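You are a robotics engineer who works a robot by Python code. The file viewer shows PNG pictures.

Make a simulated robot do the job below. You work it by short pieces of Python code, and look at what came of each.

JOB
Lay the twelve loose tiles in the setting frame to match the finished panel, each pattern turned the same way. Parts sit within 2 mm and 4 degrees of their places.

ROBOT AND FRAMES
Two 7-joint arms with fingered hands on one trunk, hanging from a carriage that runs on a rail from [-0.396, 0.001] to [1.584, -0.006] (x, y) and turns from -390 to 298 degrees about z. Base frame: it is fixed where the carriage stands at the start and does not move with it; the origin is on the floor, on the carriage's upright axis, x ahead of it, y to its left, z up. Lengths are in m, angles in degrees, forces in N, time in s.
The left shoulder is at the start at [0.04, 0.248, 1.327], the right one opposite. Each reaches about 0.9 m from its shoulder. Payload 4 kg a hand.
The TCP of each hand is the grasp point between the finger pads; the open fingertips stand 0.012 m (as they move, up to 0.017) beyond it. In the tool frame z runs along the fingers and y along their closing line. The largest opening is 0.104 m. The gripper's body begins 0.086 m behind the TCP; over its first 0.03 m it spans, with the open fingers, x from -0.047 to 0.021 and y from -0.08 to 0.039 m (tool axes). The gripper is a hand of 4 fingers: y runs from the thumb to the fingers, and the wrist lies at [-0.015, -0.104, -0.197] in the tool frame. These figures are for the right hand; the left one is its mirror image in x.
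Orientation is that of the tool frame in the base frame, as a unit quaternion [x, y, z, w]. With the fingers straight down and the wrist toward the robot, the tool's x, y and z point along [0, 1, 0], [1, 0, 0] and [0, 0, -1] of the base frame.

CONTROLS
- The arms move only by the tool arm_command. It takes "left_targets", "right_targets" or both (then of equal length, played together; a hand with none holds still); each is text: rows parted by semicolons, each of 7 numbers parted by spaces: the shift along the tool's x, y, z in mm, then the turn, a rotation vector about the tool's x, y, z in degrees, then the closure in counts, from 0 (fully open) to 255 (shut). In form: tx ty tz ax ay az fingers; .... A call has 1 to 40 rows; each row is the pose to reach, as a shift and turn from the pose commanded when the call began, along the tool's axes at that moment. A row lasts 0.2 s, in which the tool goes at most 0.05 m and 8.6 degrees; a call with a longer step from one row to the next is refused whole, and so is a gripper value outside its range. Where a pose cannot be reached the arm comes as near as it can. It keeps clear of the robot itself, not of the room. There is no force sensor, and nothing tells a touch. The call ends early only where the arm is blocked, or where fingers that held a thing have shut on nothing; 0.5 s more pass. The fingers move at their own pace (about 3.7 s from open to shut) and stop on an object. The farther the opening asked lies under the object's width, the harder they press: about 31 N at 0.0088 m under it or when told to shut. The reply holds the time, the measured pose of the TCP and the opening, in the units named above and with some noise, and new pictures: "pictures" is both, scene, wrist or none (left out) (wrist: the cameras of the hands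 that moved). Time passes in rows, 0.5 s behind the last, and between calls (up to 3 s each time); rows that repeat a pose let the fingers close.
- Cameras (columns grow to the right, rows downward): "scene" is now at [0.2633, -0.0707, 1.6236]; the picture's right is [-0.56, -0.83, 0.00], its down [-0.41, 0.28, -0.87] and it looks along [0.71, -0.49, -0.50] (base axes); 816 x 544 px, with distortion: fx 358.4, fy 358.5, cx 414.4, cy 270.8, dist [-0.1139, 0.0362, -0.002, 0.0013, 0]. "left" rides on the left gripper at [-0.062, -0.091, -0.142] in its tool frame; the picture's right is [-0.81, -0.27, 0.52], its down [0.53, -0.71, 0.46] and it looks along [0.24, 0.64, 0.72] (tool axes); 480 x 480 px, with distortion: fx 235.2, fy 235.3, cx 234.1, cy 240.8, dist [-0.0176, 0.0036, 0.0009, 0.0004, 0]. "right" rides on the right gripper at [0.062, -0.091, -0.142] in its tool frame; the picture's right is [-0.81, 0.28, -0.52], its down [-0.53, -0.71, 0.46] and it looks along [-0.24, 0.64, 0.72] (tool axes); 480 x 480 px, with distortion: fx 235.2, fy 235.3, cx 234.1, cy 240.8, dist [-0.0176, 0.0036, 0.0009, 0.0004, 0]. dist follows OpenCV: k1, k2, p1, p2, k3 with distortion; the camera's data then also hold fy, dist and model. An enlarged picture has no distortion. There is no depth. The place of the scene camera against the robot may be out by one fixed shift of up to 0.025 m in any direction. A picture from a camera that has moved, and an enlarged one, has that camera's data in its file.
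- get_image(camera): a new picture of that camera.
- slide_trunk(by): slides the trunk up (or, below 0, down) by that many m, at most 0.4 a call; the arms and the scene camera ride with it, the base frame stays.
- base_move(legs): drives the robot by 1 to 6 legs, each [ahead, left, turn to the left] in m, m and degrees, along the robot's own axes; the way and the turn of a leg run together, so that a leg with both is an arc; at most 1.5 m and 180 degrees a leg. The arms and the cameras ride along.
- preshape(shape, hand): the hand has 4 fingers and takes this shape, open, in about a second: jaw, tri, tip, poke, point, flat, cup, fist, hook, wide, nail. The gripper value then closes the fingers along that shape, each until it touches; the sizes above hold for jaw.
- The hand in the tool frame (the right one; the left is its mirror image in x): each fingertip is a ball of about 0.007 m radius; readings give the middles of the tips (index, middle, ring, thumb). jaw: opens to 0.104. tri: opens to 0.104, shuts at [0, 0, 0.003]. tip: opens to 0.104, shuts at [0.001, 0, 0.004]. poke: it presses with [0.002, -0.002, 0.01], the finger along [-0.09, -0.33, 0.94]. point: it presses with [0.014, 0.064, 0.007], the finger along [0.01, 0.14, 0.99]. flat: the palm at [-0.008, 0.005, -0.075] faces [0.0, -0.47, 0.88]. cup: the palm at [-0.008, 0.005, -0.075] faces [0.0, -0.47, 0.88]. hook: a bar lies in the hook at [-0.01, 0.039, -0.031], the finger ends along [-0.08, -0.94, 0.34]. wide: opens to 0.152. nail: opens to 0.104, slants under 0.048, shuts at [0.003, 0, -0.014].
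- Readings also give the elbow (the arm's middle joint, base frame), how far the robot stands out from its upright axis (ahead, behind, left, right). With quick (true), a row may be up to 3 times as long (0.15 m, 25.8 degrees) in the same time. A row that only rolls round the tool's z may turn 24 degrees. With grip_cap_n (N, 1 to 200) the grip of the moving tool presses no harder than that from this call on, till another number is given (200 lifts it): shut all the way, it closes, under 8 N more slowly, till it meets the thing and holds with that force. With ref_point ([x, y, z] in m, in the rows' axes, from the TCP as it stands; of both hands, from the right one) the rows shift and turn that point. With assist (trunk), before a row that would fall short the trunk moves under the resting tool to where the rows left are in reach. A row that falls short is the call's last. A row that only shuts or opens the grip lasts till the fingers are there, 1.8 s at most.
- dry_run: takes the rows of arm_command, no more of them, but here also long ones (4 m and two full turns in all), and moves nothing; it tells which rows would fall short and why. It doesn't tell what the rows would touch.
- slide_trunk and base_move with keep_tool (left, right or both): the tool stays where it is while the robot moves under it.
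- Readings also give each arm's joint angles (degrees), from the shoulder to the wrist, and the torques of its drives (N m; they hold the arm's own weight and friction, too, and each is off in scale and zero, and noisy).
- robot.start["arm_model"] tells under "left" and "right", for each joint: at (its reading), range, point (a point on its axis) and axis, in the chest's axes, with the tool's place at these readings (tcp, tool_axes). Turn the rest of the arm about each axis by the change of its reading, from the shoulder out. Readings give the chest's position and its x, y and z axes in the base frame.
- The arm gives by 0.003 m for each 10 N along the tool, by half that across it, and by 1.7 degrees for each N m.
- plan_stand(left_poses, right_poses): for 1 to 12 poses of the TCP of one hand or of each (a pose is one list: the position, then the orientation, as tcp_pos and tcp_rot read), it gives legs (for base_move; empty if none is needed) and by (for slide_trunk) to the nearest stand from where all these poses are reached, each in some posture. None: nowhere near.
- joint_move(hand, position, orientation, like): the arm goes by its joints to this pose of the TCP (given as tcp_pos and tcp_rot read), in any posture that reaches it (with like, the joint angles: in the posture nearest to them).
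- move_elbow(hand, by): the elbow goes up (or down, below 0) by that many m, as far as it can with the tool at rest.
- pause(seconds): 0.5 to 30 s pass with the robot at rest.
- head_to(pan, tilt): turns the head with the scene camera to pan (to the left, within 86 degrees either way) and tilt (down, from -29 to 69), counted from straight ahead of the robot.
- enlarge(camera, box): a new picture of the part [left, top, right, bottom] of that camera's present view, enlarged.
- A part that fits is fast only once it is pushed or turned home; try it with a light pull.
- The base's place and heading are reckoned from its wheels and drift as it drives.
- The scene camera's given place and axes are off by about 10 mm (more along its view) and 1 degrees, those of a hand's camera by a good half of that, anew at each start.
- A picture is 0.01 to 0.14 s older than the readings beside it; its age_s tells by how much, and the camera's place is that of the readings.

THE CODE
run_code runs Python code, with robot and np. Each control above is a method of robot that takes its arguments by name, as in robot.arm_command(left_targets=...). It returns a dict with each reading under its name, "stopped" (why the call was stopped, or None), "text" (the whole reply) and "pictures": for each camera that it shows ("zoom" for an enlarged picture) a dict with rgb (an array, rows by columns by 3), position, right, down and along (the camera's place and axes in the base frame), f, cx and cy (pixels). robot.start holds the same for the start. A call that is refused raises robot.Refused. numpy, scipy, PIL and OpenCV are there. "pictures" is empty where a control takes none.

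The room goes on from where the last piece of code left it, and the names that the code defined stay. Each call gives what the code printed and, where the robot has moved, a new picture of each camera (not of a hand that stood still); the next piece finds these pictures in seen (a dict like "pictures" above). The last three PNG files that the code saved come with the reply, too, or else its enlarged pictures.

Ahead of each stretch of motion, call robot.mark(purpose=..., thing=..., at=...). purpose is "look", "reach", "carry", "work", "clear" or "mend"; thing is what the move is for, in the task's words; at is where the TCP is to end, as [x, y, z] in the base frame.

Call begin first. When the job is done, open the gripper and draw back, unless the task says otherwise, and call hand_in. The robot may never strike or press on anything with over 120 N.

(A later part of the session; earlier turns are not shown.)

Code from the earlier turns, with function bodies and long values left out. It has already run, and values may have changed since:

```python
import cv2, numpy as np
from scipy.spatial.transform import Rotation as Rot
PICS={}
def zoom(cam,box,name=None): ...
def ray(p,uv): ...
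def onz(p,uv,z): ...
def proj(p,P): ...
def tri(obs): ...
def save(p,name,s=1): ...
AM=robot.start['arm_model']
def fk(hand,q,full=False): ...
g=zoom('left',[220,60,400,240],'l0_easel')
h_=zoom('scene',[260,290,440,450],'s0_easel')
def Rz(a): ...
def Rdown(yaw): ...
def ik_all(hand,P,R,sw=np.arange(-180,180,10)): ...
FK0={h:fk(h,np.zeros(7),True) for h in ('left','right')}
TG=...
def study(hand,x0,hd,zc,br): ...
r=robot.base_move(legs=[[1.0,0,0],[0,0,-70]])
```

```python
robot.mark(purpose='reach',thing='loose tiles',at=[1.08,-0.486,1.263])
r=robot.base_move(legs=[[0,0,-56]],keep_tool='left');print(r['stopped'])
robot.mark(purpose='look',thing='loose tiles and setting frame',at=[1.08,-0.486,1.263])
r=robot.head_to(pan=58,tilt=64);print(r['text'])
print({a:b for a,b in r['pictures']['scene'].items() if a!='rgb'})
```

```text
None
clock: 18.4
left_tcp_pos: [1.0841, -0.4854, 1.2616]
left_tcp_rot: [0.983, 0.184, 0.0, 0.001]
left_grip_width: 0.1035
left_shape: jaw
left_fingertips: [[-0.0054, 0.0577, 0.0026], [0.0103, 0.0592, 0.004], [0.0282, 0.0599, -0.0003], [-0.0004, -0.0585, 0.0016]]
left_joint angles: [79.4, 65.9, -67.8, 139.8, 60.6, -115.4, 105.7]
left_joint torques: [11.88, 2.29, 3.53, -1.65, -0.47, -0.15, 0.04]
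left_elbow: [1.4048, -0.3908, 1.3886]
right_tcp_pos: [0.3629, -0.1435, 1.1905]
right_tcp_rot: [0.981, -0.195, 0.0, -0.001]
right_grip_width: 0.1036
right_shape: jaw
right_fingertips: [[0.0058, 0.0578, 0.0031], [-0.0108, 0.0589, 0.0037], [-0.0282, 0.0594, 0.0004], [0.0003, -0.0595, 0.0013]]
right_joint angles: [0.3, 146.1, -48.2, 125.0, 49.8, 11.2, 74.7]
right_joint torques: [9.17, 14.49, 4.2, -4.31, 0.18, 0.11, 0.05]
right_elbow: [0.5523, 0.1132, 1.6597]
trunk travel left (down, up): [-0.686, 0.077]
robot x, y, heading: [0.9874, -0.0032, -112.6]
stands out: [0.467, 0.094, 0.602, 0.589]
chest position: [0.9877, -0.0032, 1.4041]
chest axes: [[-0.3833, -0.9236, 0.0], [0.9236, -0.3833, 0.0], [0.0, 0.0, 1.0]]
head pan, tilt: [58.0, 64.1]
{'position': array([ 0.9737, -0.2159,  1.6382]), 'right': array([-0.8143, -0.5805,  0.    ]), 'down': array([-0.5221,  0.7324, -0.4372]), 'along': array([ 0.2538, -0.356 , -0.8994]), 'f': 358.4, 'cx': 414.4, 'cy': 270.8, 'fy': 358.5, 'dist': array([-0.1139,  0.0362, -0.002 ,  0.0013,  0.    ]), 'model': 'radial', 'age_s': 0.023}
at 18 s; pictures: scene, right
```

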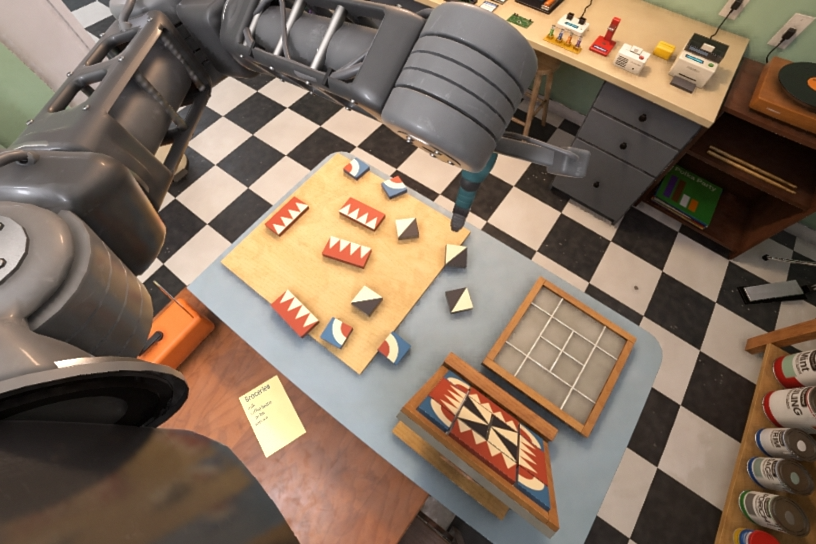

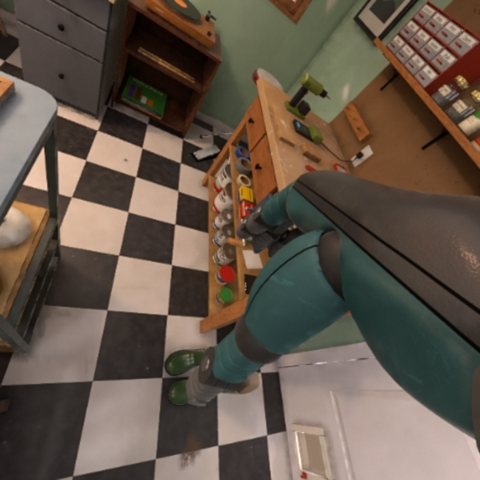

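```python
a=zoom('scene',[440,275,686,439],'s1_frame');save(a,'a.png',2)
b=zoom('scene',[220,145,562,373],'s1_tiles');save(b,'b.png',2)
c=zoom('scene',[380,360,620,520],'s1_panel');save(c,'c.png',1.5)
rs=[robot.get_image(camera='left') for i in range(12)]
print(rs[0].keys())
for r in rs[:6]:
    p=r['pictures']['left'];print(p['position'],p['right'],p['along'],r.get('clock'))
print(rs[0]['text'])
```

```text
dict_keys(['stopped', 'text', 'taken', 'pictures'])
[ 0.9931 -0.4261  1.4049] [-0.8565 -0.0378 -0.5148] [ 0.4588 -0.5126 -0.7258] None
[ 0.9931 -0.4261  1.4049] [-0.8565 -0.0378 -0.5148] [ 0.4588 -0.5126 -0.7258] None
[ 0.9931 -0.4261  1.4049] [-0.8565 -0.0378 -0.5148] [ 0.4588 -0.5126 -0.7258] None
[ 0.9931 -0.4261  1.4049] [-0.8565 -0.0378 -0.5148] [ 0.4588 -0.5126 -0.7258] None
[ 0.9931 -0.4261  1.4049] [-0.8565 -0.0378 -0.5148] [ 0.4588 -0.5126 -0.7258] None
[ 0.9931 -0.4261  1.4049] [-0.8565 -0.0378 -0.5148] [ 0.4588 -0.5126 -0.7258] None
taken
at 18 s; pictures: a.png, b.png, c.png
```

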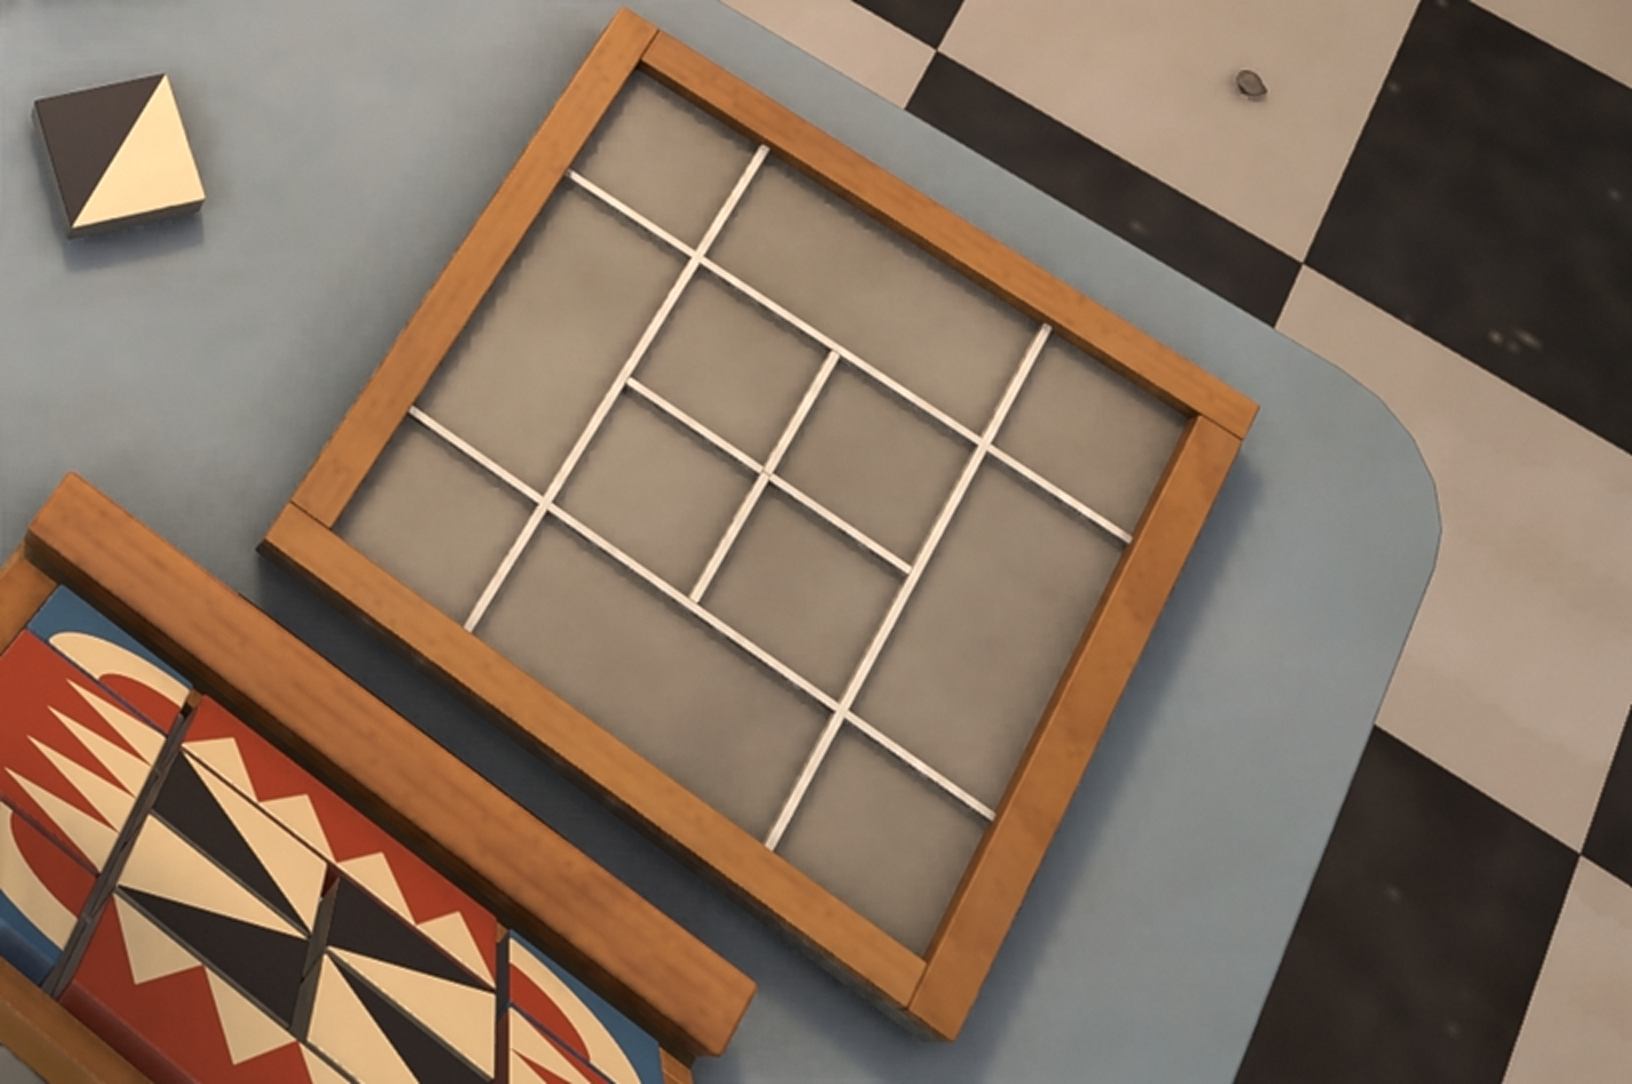

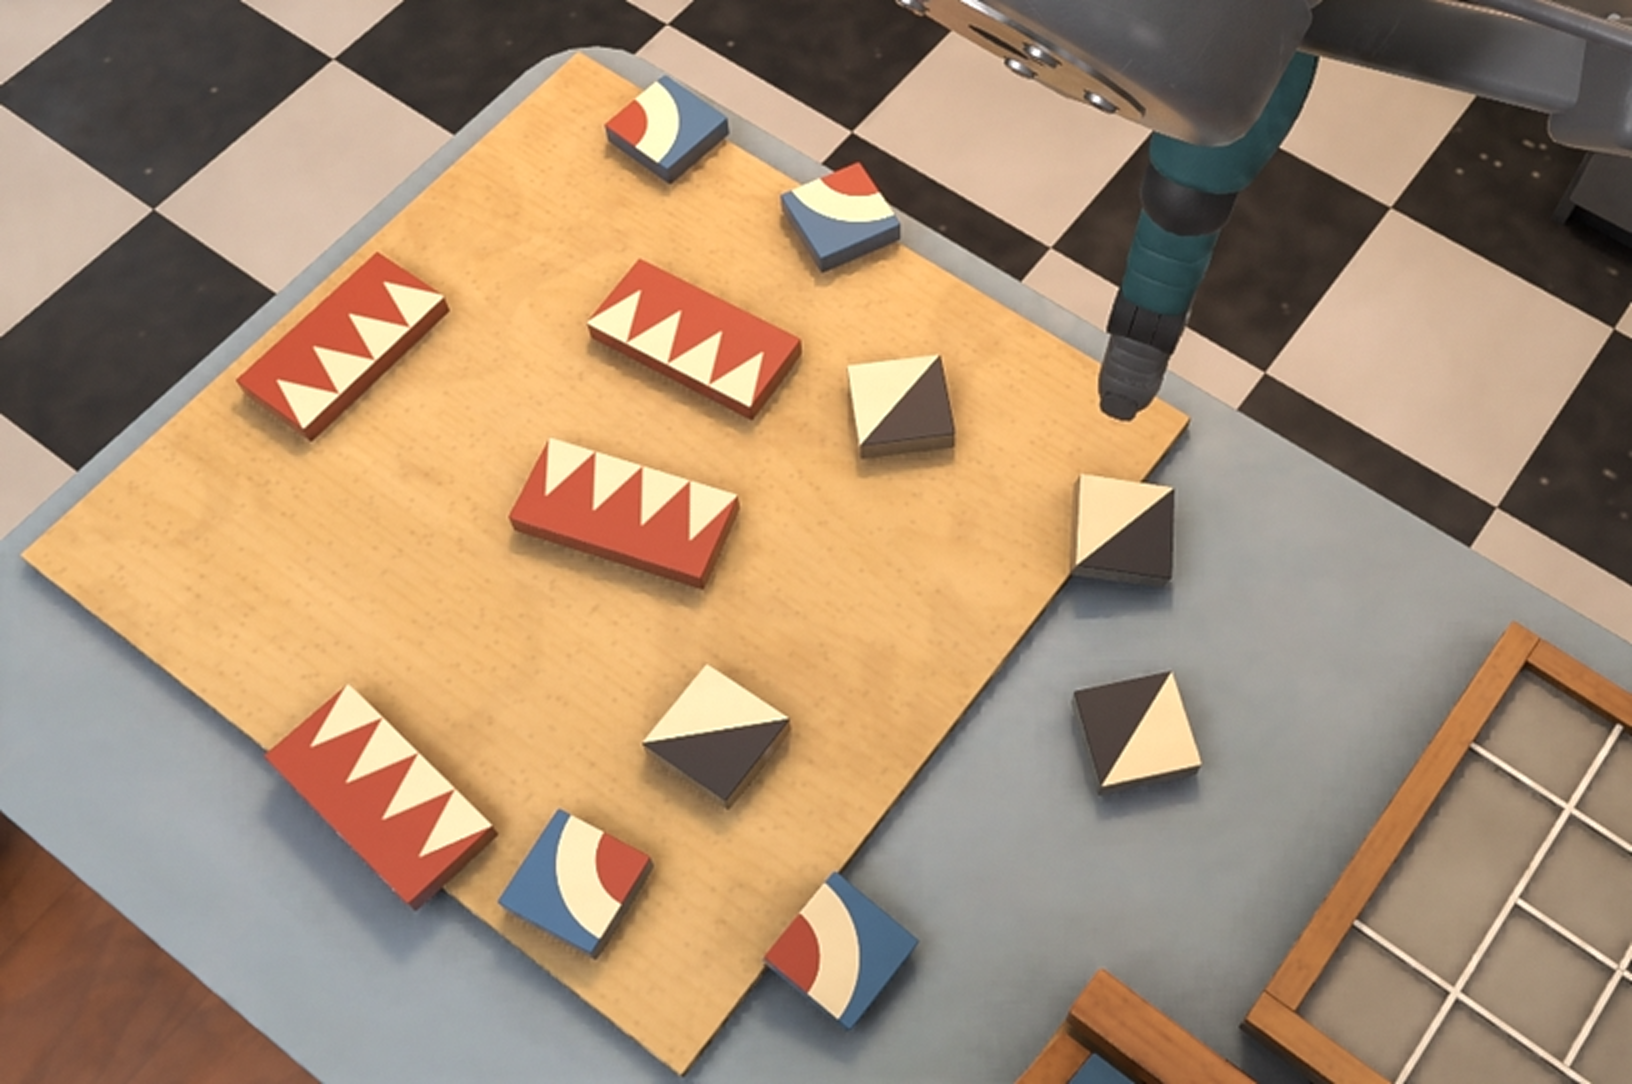

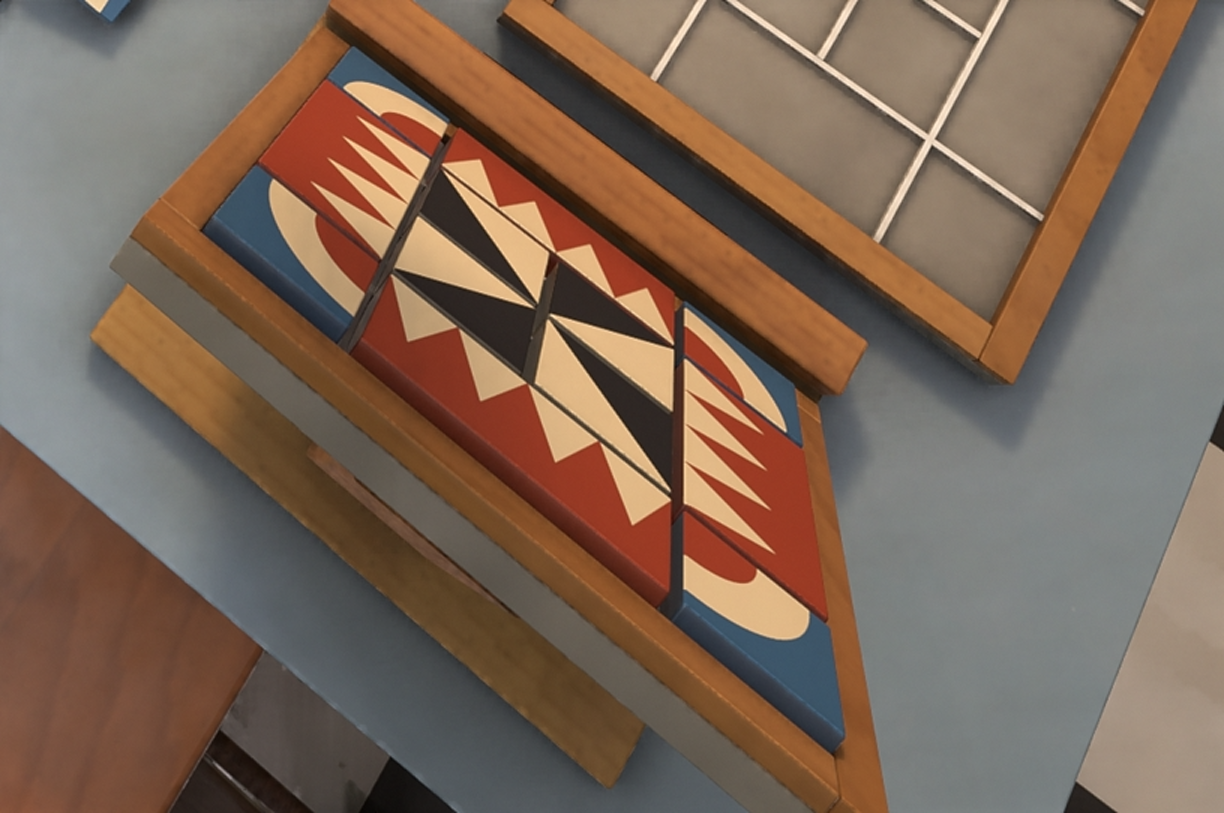

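```python
from scipy.optimize import least_squares
from scipy.ndimage import map_coordinates, gaussian_filter
CL={'K4':[(1104,786),(1200,764),(1171,672),(1074,692)],'K3':[(1173,489),(1081,475),(1077,563),(1172,571)],
'K1':[(940,355),(848,365),(861,445),(954,434)],'K2':[(788,718),(707,665),(644,742),(726,798)],
'B1':[(606,124),(663,169),(728,118),(666,76)],'B2':[(859,163),(781,196),(818,255),(900,220)],
'B3':[(651,857),(560,809),(499,900),(591,952)],'B4':[(764,957),(847,1026),(917,940),(833,873)],
'R1':[(305,429),(445,298),(378,253),(237,380)],'R2':[(587,323),(751,407),(802,344),(640,260)],
'R3':[(738,495),(549,438),(509,515),(701,575)],'R4':[(494,829),(346,685),(265,753),(411,902)]}
def zoom_at(cam,pts,margin=8,name=None,minw=None):
    full=robot.get_image(camera=cam)['pictures'][cam];H,W=full['rgb'].shape[:2]
    uv=proj(cor(full,cam),pts);lo=uv.min(0)-margin;hi=uv.max(0)+margin;c=(lo+hi)/2
    w=min(W,max(hi[0]-lo[0],(hi[1]-lo[1])*W/H,minw or W/6));h=w*H/W
    c=np.clip(c,[w/2,h/2],[W-w/2,H-h/2])
    p=zoom(cam,[c[0]-w/2,c[1]-h/2,c[0]+w/2,c[1]+h/2],name);p['cam']=cam
    return p
CAL={'scene':np.zeros(6),'left':np.zeros(6),'right':np.zeros(6)}
def rv(v): return cv2.Rodrigues(np.array(v,float))[0]
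def camR(p):
    U,_,Vt=np.linalg.svd(np.stack([p['right'],p['down'],p['along']],1));return U@Vt
def cor(p,cam=None,c=None):
    c=CAL[cam or p['cam']] if c is None else c
    R=camR(p);q=dict(p);q['position']=p['position']+R@c[:3];R=R@rv(c[3:])
    q['right'],q['down'],q['along']=R.T;return q
ims=[]
for k,v in CL.items():
    Q=onz(b,np.array(v)/2-.25,0.88)
    p=zoom_at('scene',Q,name='s1_'+k);c0=proj(p,Q).mean(0).astype(int)
    ims.append(p['rgb'][c0[1]-170:c0[1]+170,c0[0]-190:c0[0]+190])
save(np.vstack([np.hstack(ims[i:i+4]) for i in (0,4,8)]),'a.png')
p=robot.get_image(camera='left')['pictures']['left'];save(p,'b.png',2)
p=zoom('left',[205,315,295,405]);save(p,'c.png',1.5)
```

```text
at 18 s; pictures: a.png, b.png, c.png
```

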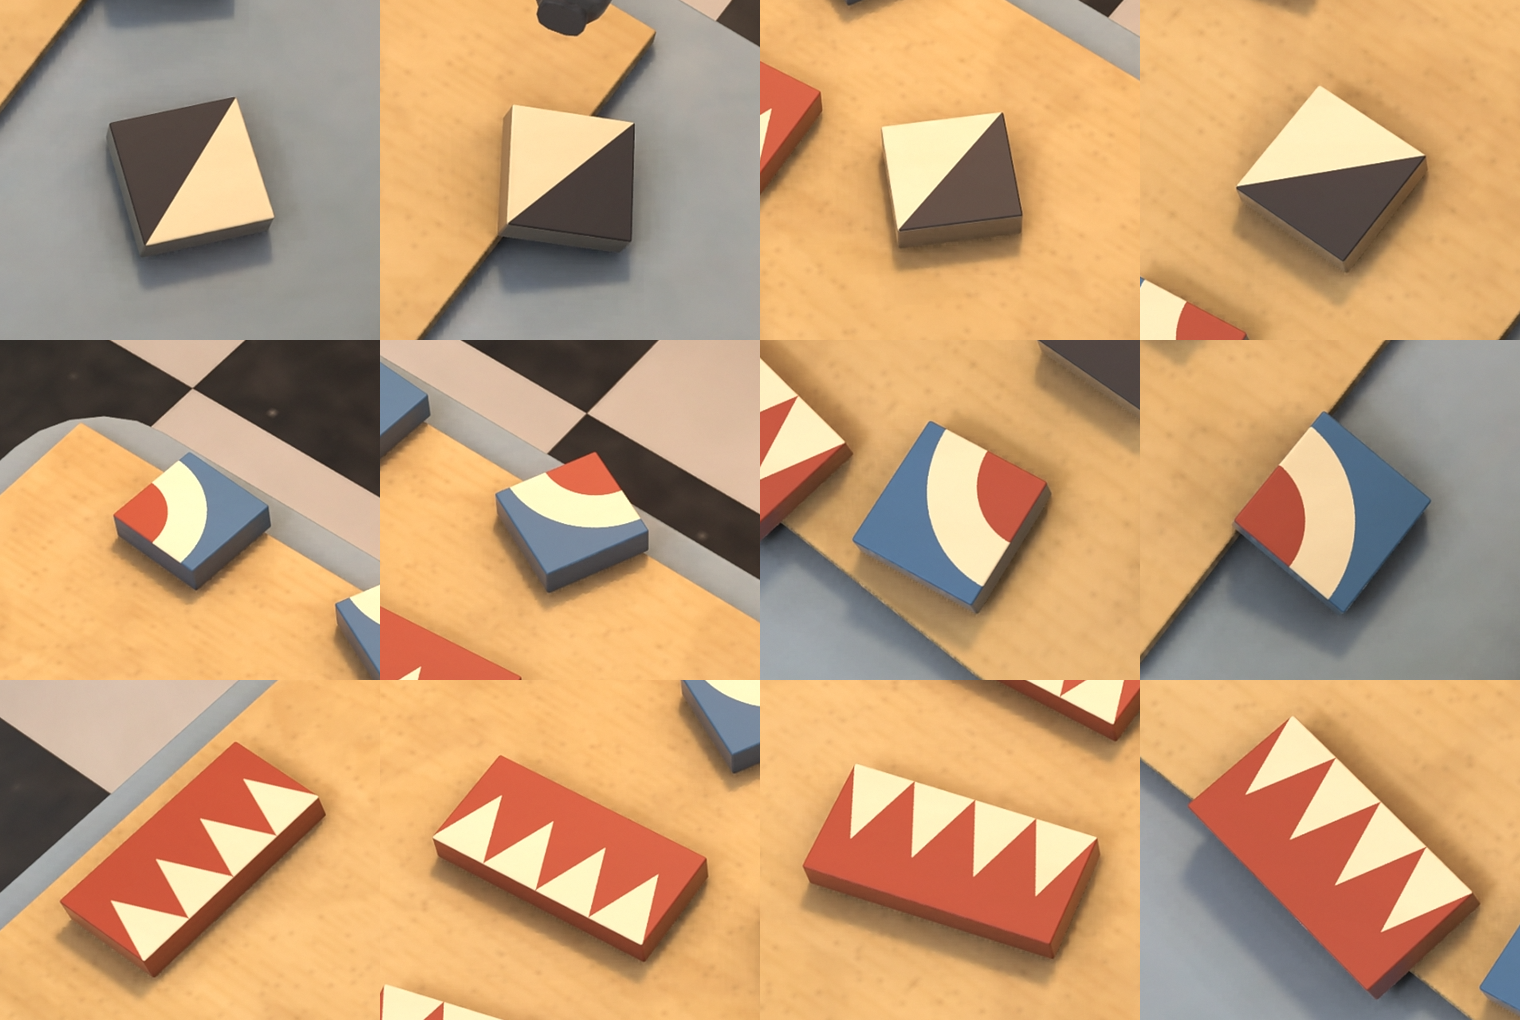

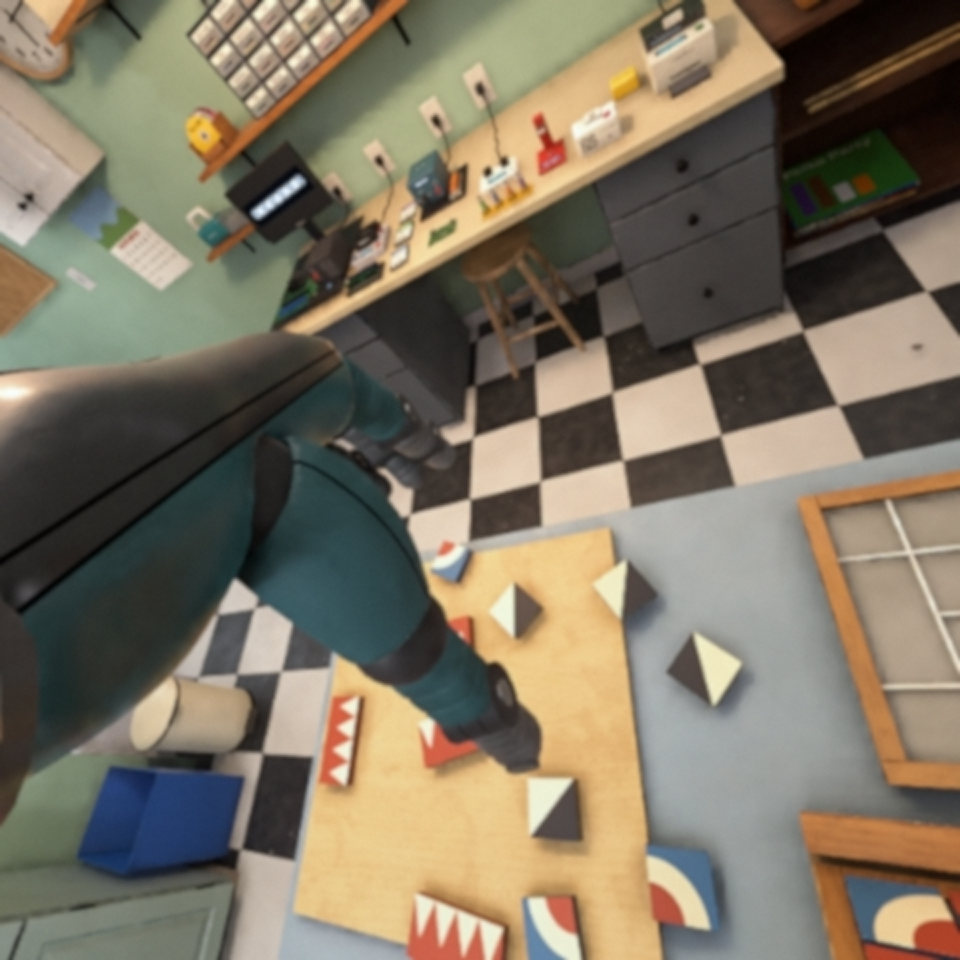

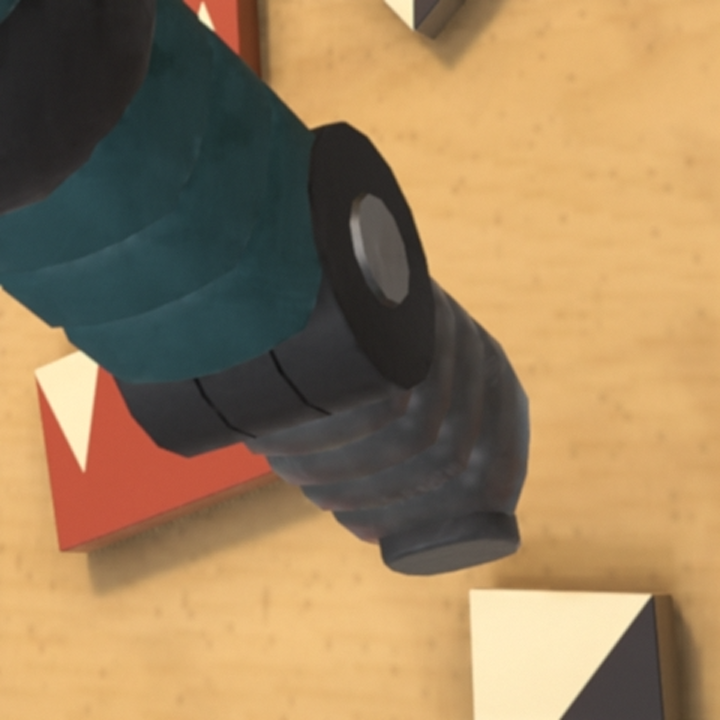

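```python
p=zoom('scene',[490,275,626,366],'s1_fA');save(p,'a.png',2)
p=zoom('left',[395,235,480,320],'l1_fA');save(p,'b.png',2)
p=zoom('left',[395,315,480,400],'l1_fB');save(p,'c.png',2)
zoom('scene',[475,325,611,416],'s1_fB');zoom('scene',[515,320,651,411],'s1_fC');zoom('scene',[505,355,641,446],'s1_fD')
for n,bx in dict(K4=[313,295,393,375],K3=[272,255,352,335],K1=[218,265,298,345],K2=[237,365,317,445],B4=[300,400,380,480],B3=[237,400,317,480],R1=[131,330,211,410],B2=[185,240,265,320],R4=[190,400,270,480]).items():
    zoom('left',bx,'l1_'+n)
for k,p in PICS.items(): p['cam']={'s':'scene','l':'left','r':'right'}[k[0]]
```

```text
at 18 s; pictures: a.png, b.png, c.png
```

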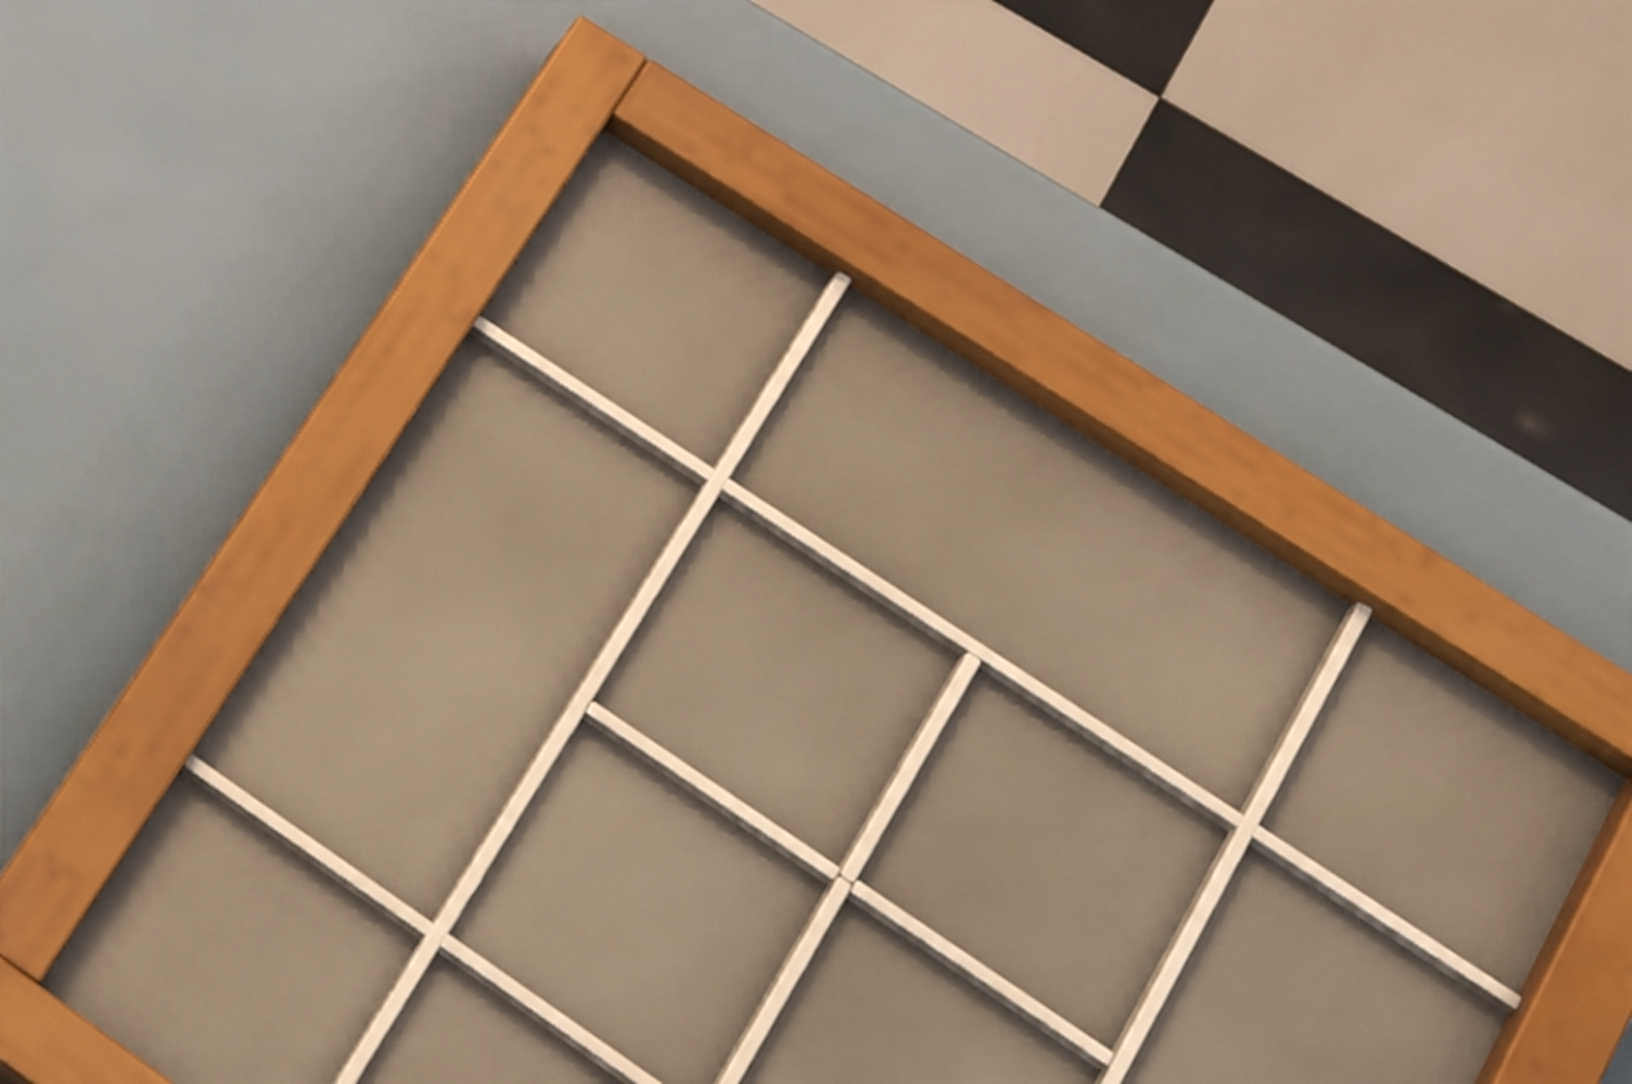

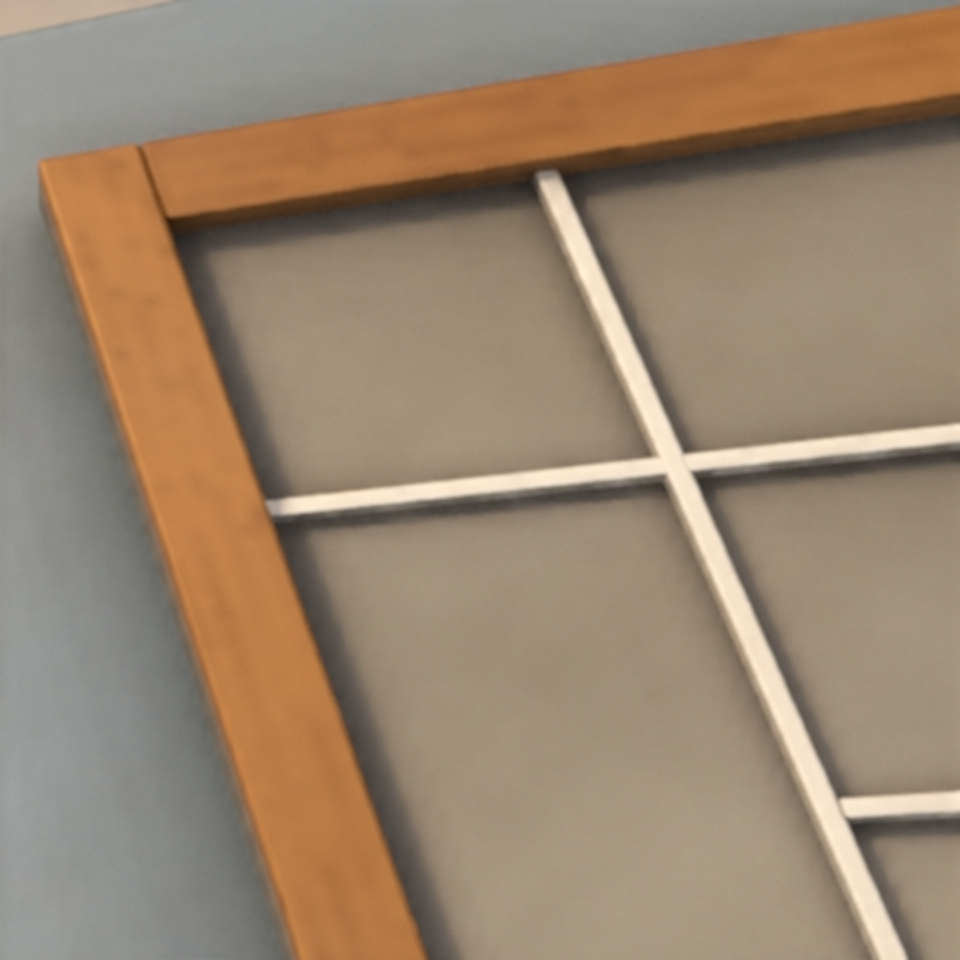

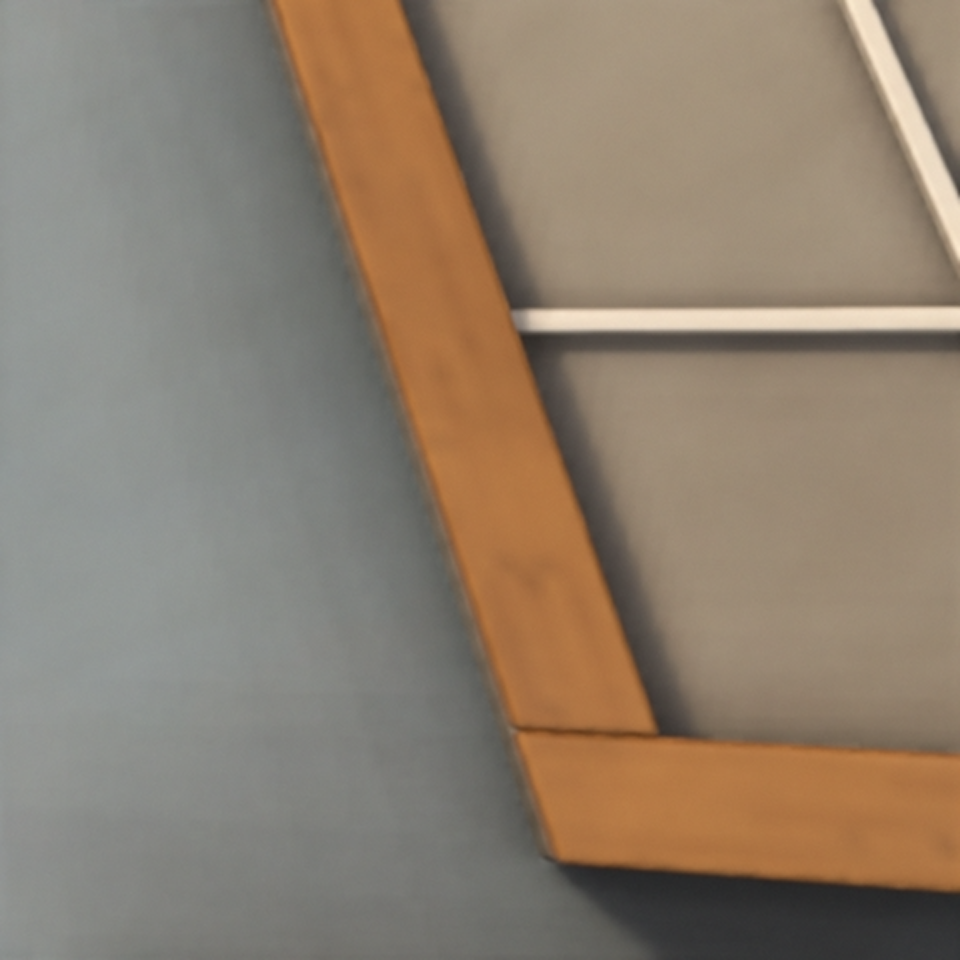

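```python
DN=['s','L','th','tooth','r1','r2','p','w','h','a','bo','H']
DIM=np.array([.051,.107,.012,.032,.023,.0435,.055,.003,.003,.109,.124,.007])
CREAM,RED,BLUE,DARK,WOOD,WHITE,ANY=range(7)
def gen(t,D):
    s,L,th,tooth,r1,r2,p,w,h,a,bo,H=D;o=[]
    def seg(A,B,n,ci,co,N,fn=(0,0,0),vis=0,lo=.08,hi=.92):
        A=np.array(A,float);B=np.array(B,float)
        for u in np.linspace(lo,hi,N): o.append((A+(B-A)*u,B-A,n,ci,co,fn,vis))
    e=s/2
    if t=='K':
        seg((-e,-e,0),(e,e,0),(1,-1,0),CREAM,DARK,30)
        seg((-e,-e,0),(e,-e,0),(0,1,0),CREAM,ANY,22,lo=.12,hi=.95);seg((e,e,0),(e,-e,0),(-1,0,0),CREAM,ANY,22,lo=.12,hi=.95)
        seg((e,e,0),(-e,e,0),(0,-1,0),DARK,ANY,22,(0,1,0),-1,lo=.12,hi=.95);seg((-e,-e,0),(-e,e,0),(1,0,0),DARK,ANY,22,(-1,0,0),-1,lo=.12,hi=.95)
    if t=='B':
        for r,N,sg,co in ((r1,16,1,RED),(r2,30,-1,BLUE)):
            for u in np.linspace(.06,.94,N)*np.pi/2:
                c_,s_=np.cos(u),np.sin(u);o.append((np.array([-e+r*c_,-e+r*s_,0]),(-s_,c_,0),(sg*c_,sg*s_,0),CREAM,co,(0,0,0),0))
        seg((-e+r1,-e,0),(-e+r2,-e,0),(0,1,0),CREAM,ANY,10);seg((-e,-e+r1,0),(-e,-e+r2,0),(1,0,0),CREAM,ANY,10)
        seg((-e,-e,0),(-e+r1,-e,0),(0,1,0),RED,ANY,10);seg((-e,-e,0),(-e,-e+r1,0),(1,0,0),RED,ANY,10)
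        seg((e,e,0),(-e,e,0),(0,-1,0),BLUE,ANY,22,(0,1,0),-1);seg((e,-e,0),(e,e,0),(-1,0,0),BLUE,ANY,22,(1,0,0),-1)
    if t=='R':
        l=L/2
        for i in range(4):
            x=-l+i*L/4
            seg((x,-e,0),(x+L/8,-e+tooth,0),(1,0,0),CREAM,RED,10,lo=.15,hi=.8);seg((x+L/4,-e,0),(x+L/8,-e+tooth,0),(-1,0,0),CREAM,RED,10,lo=.15,hi=.8)
            seg((x,-e,0),(x+L/4,-e,0),(0,1,0),CREAM,ANY,10,lo=.12,hi=.88)
        seg((-l,e,0),(l,e,0),(0,-1,0),RED,ANY,40,(0,1,0),-1,lo=.03,hi=.97)
        for sg in (1,-1): seg((sg*l,-e,0),(sg*l,e,0),(-sg,0,0),RED,ANY,18,(sg,0,0),-1,lo=.2,hi=.95)
    if t=='F':
        for sw in (0,1):
            f=(lambda v:(v[1],v[0],v[2])) if sw else (lambda v:v)
            for i in (-1,0,1):
                for j in ((-2,-1,0,1) if i else (-1,0)):
                    for sg in (1,-1): seg(f((i*p+sg*w/2,j*p,h)),f((i*p+sg*w/2,(j+1)*p,h)),f((-sg,0,0)),WHITE,ANY,8,f((sg,0,0)),-2,lo=.12,hi=.88)
            for sg in (1,-1):
                seg(f((sg*a,-a,H)),f((sg*a,a,H)),f((sg,0,0)),WOOD,ANY,40,f((-sg,0,0)),-1,lo=.03,hi=.97)
                seg(f((sg*bo,-a,H)),f((sg*bo,a,H)),f((-sg,0,0)),WOOD,ANY,40,f((sg,0,0)),-1,lo=.0,hi=1)
                seg(f((sg*a,-a,0)),f((sg*a,a,0)),f((sg,0,0)),WOOD,ANY,30,f((-sg,0,0)),1,lo=.04,hi=.96)
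                seg(f((sg*bo,-a,0)),f((sg*bo,a,0)),f((-sg,0,0)),WOOD,ANY,30,f((sg,0,0)),1,lo=.0,hi=1)
    return o
MOD={}
def build():
  for t in 'KBRF':
    o=gen(t,DIM);T=np.array([x[1] for x in o],float)
    MOD[t]=dict(B=np.stack([np.array([x[0] for x in gen(t,v)]) for v in np.eye(len(DIM))],2),T=T/np.linalg.norm(T,axis=1,keepdims=True),n=np.array([x[2] for x in o],float),ci=np.array([x[3] for x in o]),co=np.array([x[4] for x in o]),fn=np.array([x[5] for x in o],float),vis=np.array([x[6] for x in o]))
build()
def isclass(c,rgb,other):
    r,g,b=[rgb[...,i]+1. for i in range(3)];lum=g+b;lo=other[...,1]+other[...,2]+2
    if c==CREAM: return (g/r>.78)&(g/r<1.08)&(b/r>.5)&(b/r<.92)&(r>110)&(lum>1.13*lo)
    if c==WHITE: return (g/r>.82)&(b/r>.68)&(r>120)&(lum>1.2*lo)
    if c==RED: return (r/g>1.75)&(g/b<1.7)
    if c==BLUE: return (b/r>1.25)
    if c==DARK: return (r<125)&(g<105)&(r/g>.92)&(r/g<1.45)&(lum*1.15<lo)
    if c==WOOD: return (r/g>1.3)&(r/g<2.1)&(g/b>1.35)&((other[...,0]+1)/(other[...,2]+1)<.8*r/b)
    return np.ones(r.shape,bool)
def edges(p,t,R,P,win,q=None,mask=None):
    """edge points of model t at pose R,P in picture p -> idx, uv, normals"""
    q=q or cor(p);m=MOD[t];X=(m['B']@DIM)@R.T+P
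    if '_g' not in p: p['_g']=cv2.GaussianBlur(p['rgb'].astype(np.float32),(0,0),0.7)
    im=p['_g'];H,W=im.shape[:2]
    v=q['position']-X;dist=np.linalg.norm(v,axis=1);cs=((m['fn']@R.T)*v).sum(1)/dist
    ok=(m['vis']==0)|((m['vis']==-1)&(cs<0.0))|((m['vis']==-2)&(cs<0.02))|((m['vis']==1)&(cs>0.25))
    if RIBBOTH: ok|=(m['vis']==-2)&((m['fn']@R.T)[:,1]>.5)
    uv=proj(q,X);tg=proj(q,X+m['T']@R.T*1e-3)-uv;tg/=np.linalg.norm(tg,axis=1,keepdims=True)
    nn=np.stack([-tg[:,1],tg[:,0]],1);nn*=np.sign(((proj(q,X+m['n']@R.T*1e-3)-uv)*nn).sum(1))[:,None]
    mg=6;ok&=(uv[:,0]>mg)&(uv[:,0]<W-mg)&(uv[:,1]>mg)&(uv[:,1]<H-mg)&(-v@q['along']>0.02)
    if mask is not None: ok&=mask(q,X)
    idx=np.where(ok)[0]
    if len(idx)==0: return idx,np.zeros((0,2)),np.zeros((0,2))
    off=np.arange(-win-3.5,win+3.51,.5);pr=0
    for k in (-1.5,0,1.5):
        pt=(uv[idx,None]+off[None,:,None]*nn[idx,None]+k*tg[idx,None]).astype(np.float32)
        pr=pr+cv2.remap(im,pt[...,0],pt[...,1],cv2.INTER_LINEAR,borderMode=cv2.BORDER_REPLICATE)/3
    gr=np.zeros(pr.shape[:2]);gr[:,2:-2]=np.linalg.norm(pr[:,4:]-pr[:,:-4],axis=2)/2
    ins=np.roll(pr,-6,1);out=np.roll(pr,6,1);I=[];U=[];Nn=[]
    for j,i in enumerate(idx):
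        g=gr[j];c=(g>=np.roll(g,1))&(g>np.roll(g,-1))&(g>5)&(np.abs(off)<=win)&isclass(m['ci'][i],ins[j],out[j])&isclass(m['co'][i],out[j],ins[j])
        if m['ci'][i] in (RED,BLUE): c&=~isclass(m['ci'][i],out[j],ins[j])
        if not c.any(): continue
        k=np.argmax(c*g*np.exp(-(off/win)**2));w_=np.clip(g[k-3:k+4]-.6*g[k],0,None)
        o=(w_*off[k-3:k+4]).sum()/w_.sum()
        I.append(i);U.append(uv[i]+o*nn[i]);Nn.append(nn[i])
    return np.array(I,int),np.array(U).reshape(-1,2),np.array(Nn).reshape(-1,2)
RIBBOTH=True
BIAS={'scene':0.,'left':0.,'right':0.}
def eres(q,t,R,P,E,D=None,bias=None):
    I,U,Nn=E
    if len(I)==0:return np.zeros(0)
    X=(MOD[t]['B'][I]@(DIM if D is None else D))@R.T+P
    ci=MOD[t]['ci'][I];sg=np.where((ci==CREAM)|(ci==WHITE),1,np.where(ci==DARK,-.7,0))
    return ((U-proj(q,X))*Nn).sum(1)+sg*(BIAS[q['cam']] if bias is None else bias)
def fit(ps,t,R,P,free=(0,1,2,3,4,5),wins=(12,6,3,2),qs=None,mask=None,prior=None,verbose=False):
    free=list(free);qs=qs or [cor(p) for p in ps];R0,P0=R,P;x=np.zeros(len(free))
    pw=1/np.array(prior if prior is not None else [.02,.02,.02,.5,.5,.5])[free]
    def pose(x):
        y=np.zeros(6);y[free]=x;return rv(y[3:])@R0,P0+y[:3]
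    for w in wins:
        Es=[edges(p,t,R,P,w,q,mask) for p,q in zip(ps,qs)]
        f=lambda x:np.concatenate([eres(q,t,*pose(x),E) for q,E in zip(qs,Es)])
        for it in range(4):
            r0=f(x);sc=max(.4,w/(1+2*it));wt=1/np.sqrt(1+(r0/sc)**2)
            o=least_squares(lambda x:np.r_[f(x)*wt,x*pw],x,x_scale=1e-3,max_nfev=8);x=o.x
        R,P=pose(x)
    r0=f(x);sd=np.sqrt(np.diag(np.linalg.inv(o.jac.T@o.jac)))
    return R,P,dict(n=[len(E[0]) for E in Es],rms=round(float(np.sqrt(np.mean(r0**2))),2) if len(r0) else None,Es=Es,sd=sd)
def overlay(p,items,s=2,q=None,crop=False):
    q=q or cor(p);im=cv2.resize(p['rgb'],None,fx=s,fy=s,interpolation=cv2.INTER_CUBIC);al=[]
    for t,R,P in items:
        uv=proj(q,(MOD[t]['B']@DIM)@R.T+P);E=edges(p,t,R,P,2,q);al.append(uv)
        for i,u in enumerate(uv):
            if np.abs(u).max()<5000: cv2.circle(im,tuple(np.round((u+.5)*s-.5).astype(int).tolist()),1,(0,255,0) if i in E[0] else (255,0,255),-1)
    if crop:
        c=np.vstack(al).mean(0)*s;im=cv2.getRectSubPix(im,(crop,crop),(float(c[0]),float(c[1])))
    return im
def corners(t):
    l=DIM[1]/2 if t=='R' else DIM[0]/2;e=DIM[0]/2
    return np.array([[-l,-e,0],[l,-e,0],[l,e,0],[-l,e,0]])
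def ypr(R): return np.round(Rot.from_matrix(R).as_euler('zxy',degrees=True),2)
OB={}
for k,v in CL.items():
    Q=onz(PICS['s1_tiles'],np.array(v)/2-.25,0.885);ex=Q[1]-Q[0]+Q[2]-Q[3]
    R,P,i=fit([PICS['s1_'+k]],k[0],Rz(np.degrees(np.arctan2(ex[1],ex[0]))),Q.mean(0),prior=[.1,.1,.1,1,1,1])
    OB[k]=(R,P);print(k,P,ypr(R),i['n'],i['rms'])
Q=onz(PICS['s1_frame'],np.array([(765,472),(628,380),(910,570)])/2,0.885);ex=Q[1]-Q[2]
R,P,i=fit([PICS['s1_f'+c] for c in 'ABCD'],'F',Rz(np.degrees(np.arctan2(ex[1],ex[0]))),Q[0]-[0,0,.003],prior=[.1,.1,.1,1,1,1]);OB['F']=(R,P);print(P,ypr(R),i['n'],i['rms'])
ims=[overlay(PICS['s1_'+k],[(k[0],*OB[k])],1,crop=340) for k in CL]
save(np.vstack([np.hstack(ims[i:i+4]) for i in (0,4,8)]),'a.png');save(overlay(PICS['s1_fA'],[('F',*OB['F'])]),'b.png')
```

```text
K4 [ 1.0626 -0.5139  0.8854] [-131.42    0.37   -1.76] [96] 0.11
K3 [ 1.126  -0.6008  0.8961] [ 31.8    0.76 -12.73] [96] 0.09
K1 [ 1.2644 -0.5929  0.9019] [44.31  0.93  0.82] [96] 0.2
K2 [ 1.2282 -0.3895  0.8947] [ 1.    0.57 -0.77] [74] 0.06
B1 [ 1.4907 -0.6698  0.9001] [175.39   0.13  -0.74] [90] 0.13
B2 [ 1.3315 -0.6323  0.9669] [64.43  0.91 -0.18] [52] 0.25
B3 [ 1.2324 -0.292   0.9035] [ 8.23  0.15 -0.46] [90] 0.18
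B4 [ 1.1131 -0.3393  0.8973] [178.02   0.08 -12.61] [112] 0.31
R1 [ 1.5308 -0.4457  0.9083] [-90.1    1.14  -0.53] [178] 0.73
R2 [ 1.3796 -0.5608  0.9063] [-174.84    0.97   -0.2 ] [177] 0.61
R3 [ 1.3379 -0.453   0.9105] [16.01 -2.63  0.3 ] [138] 0.18
R4 [ 1.3361 -0.2703  0.9054] [-6.91 -1.04 -0.34] [178] 0.55
[ 0.8185 -0.5375  0.893 ] [-1.9   0.63 -0.71] [306, 298, 316, 216] 0.51
at 18 s; pictures: a.png, b.png
```

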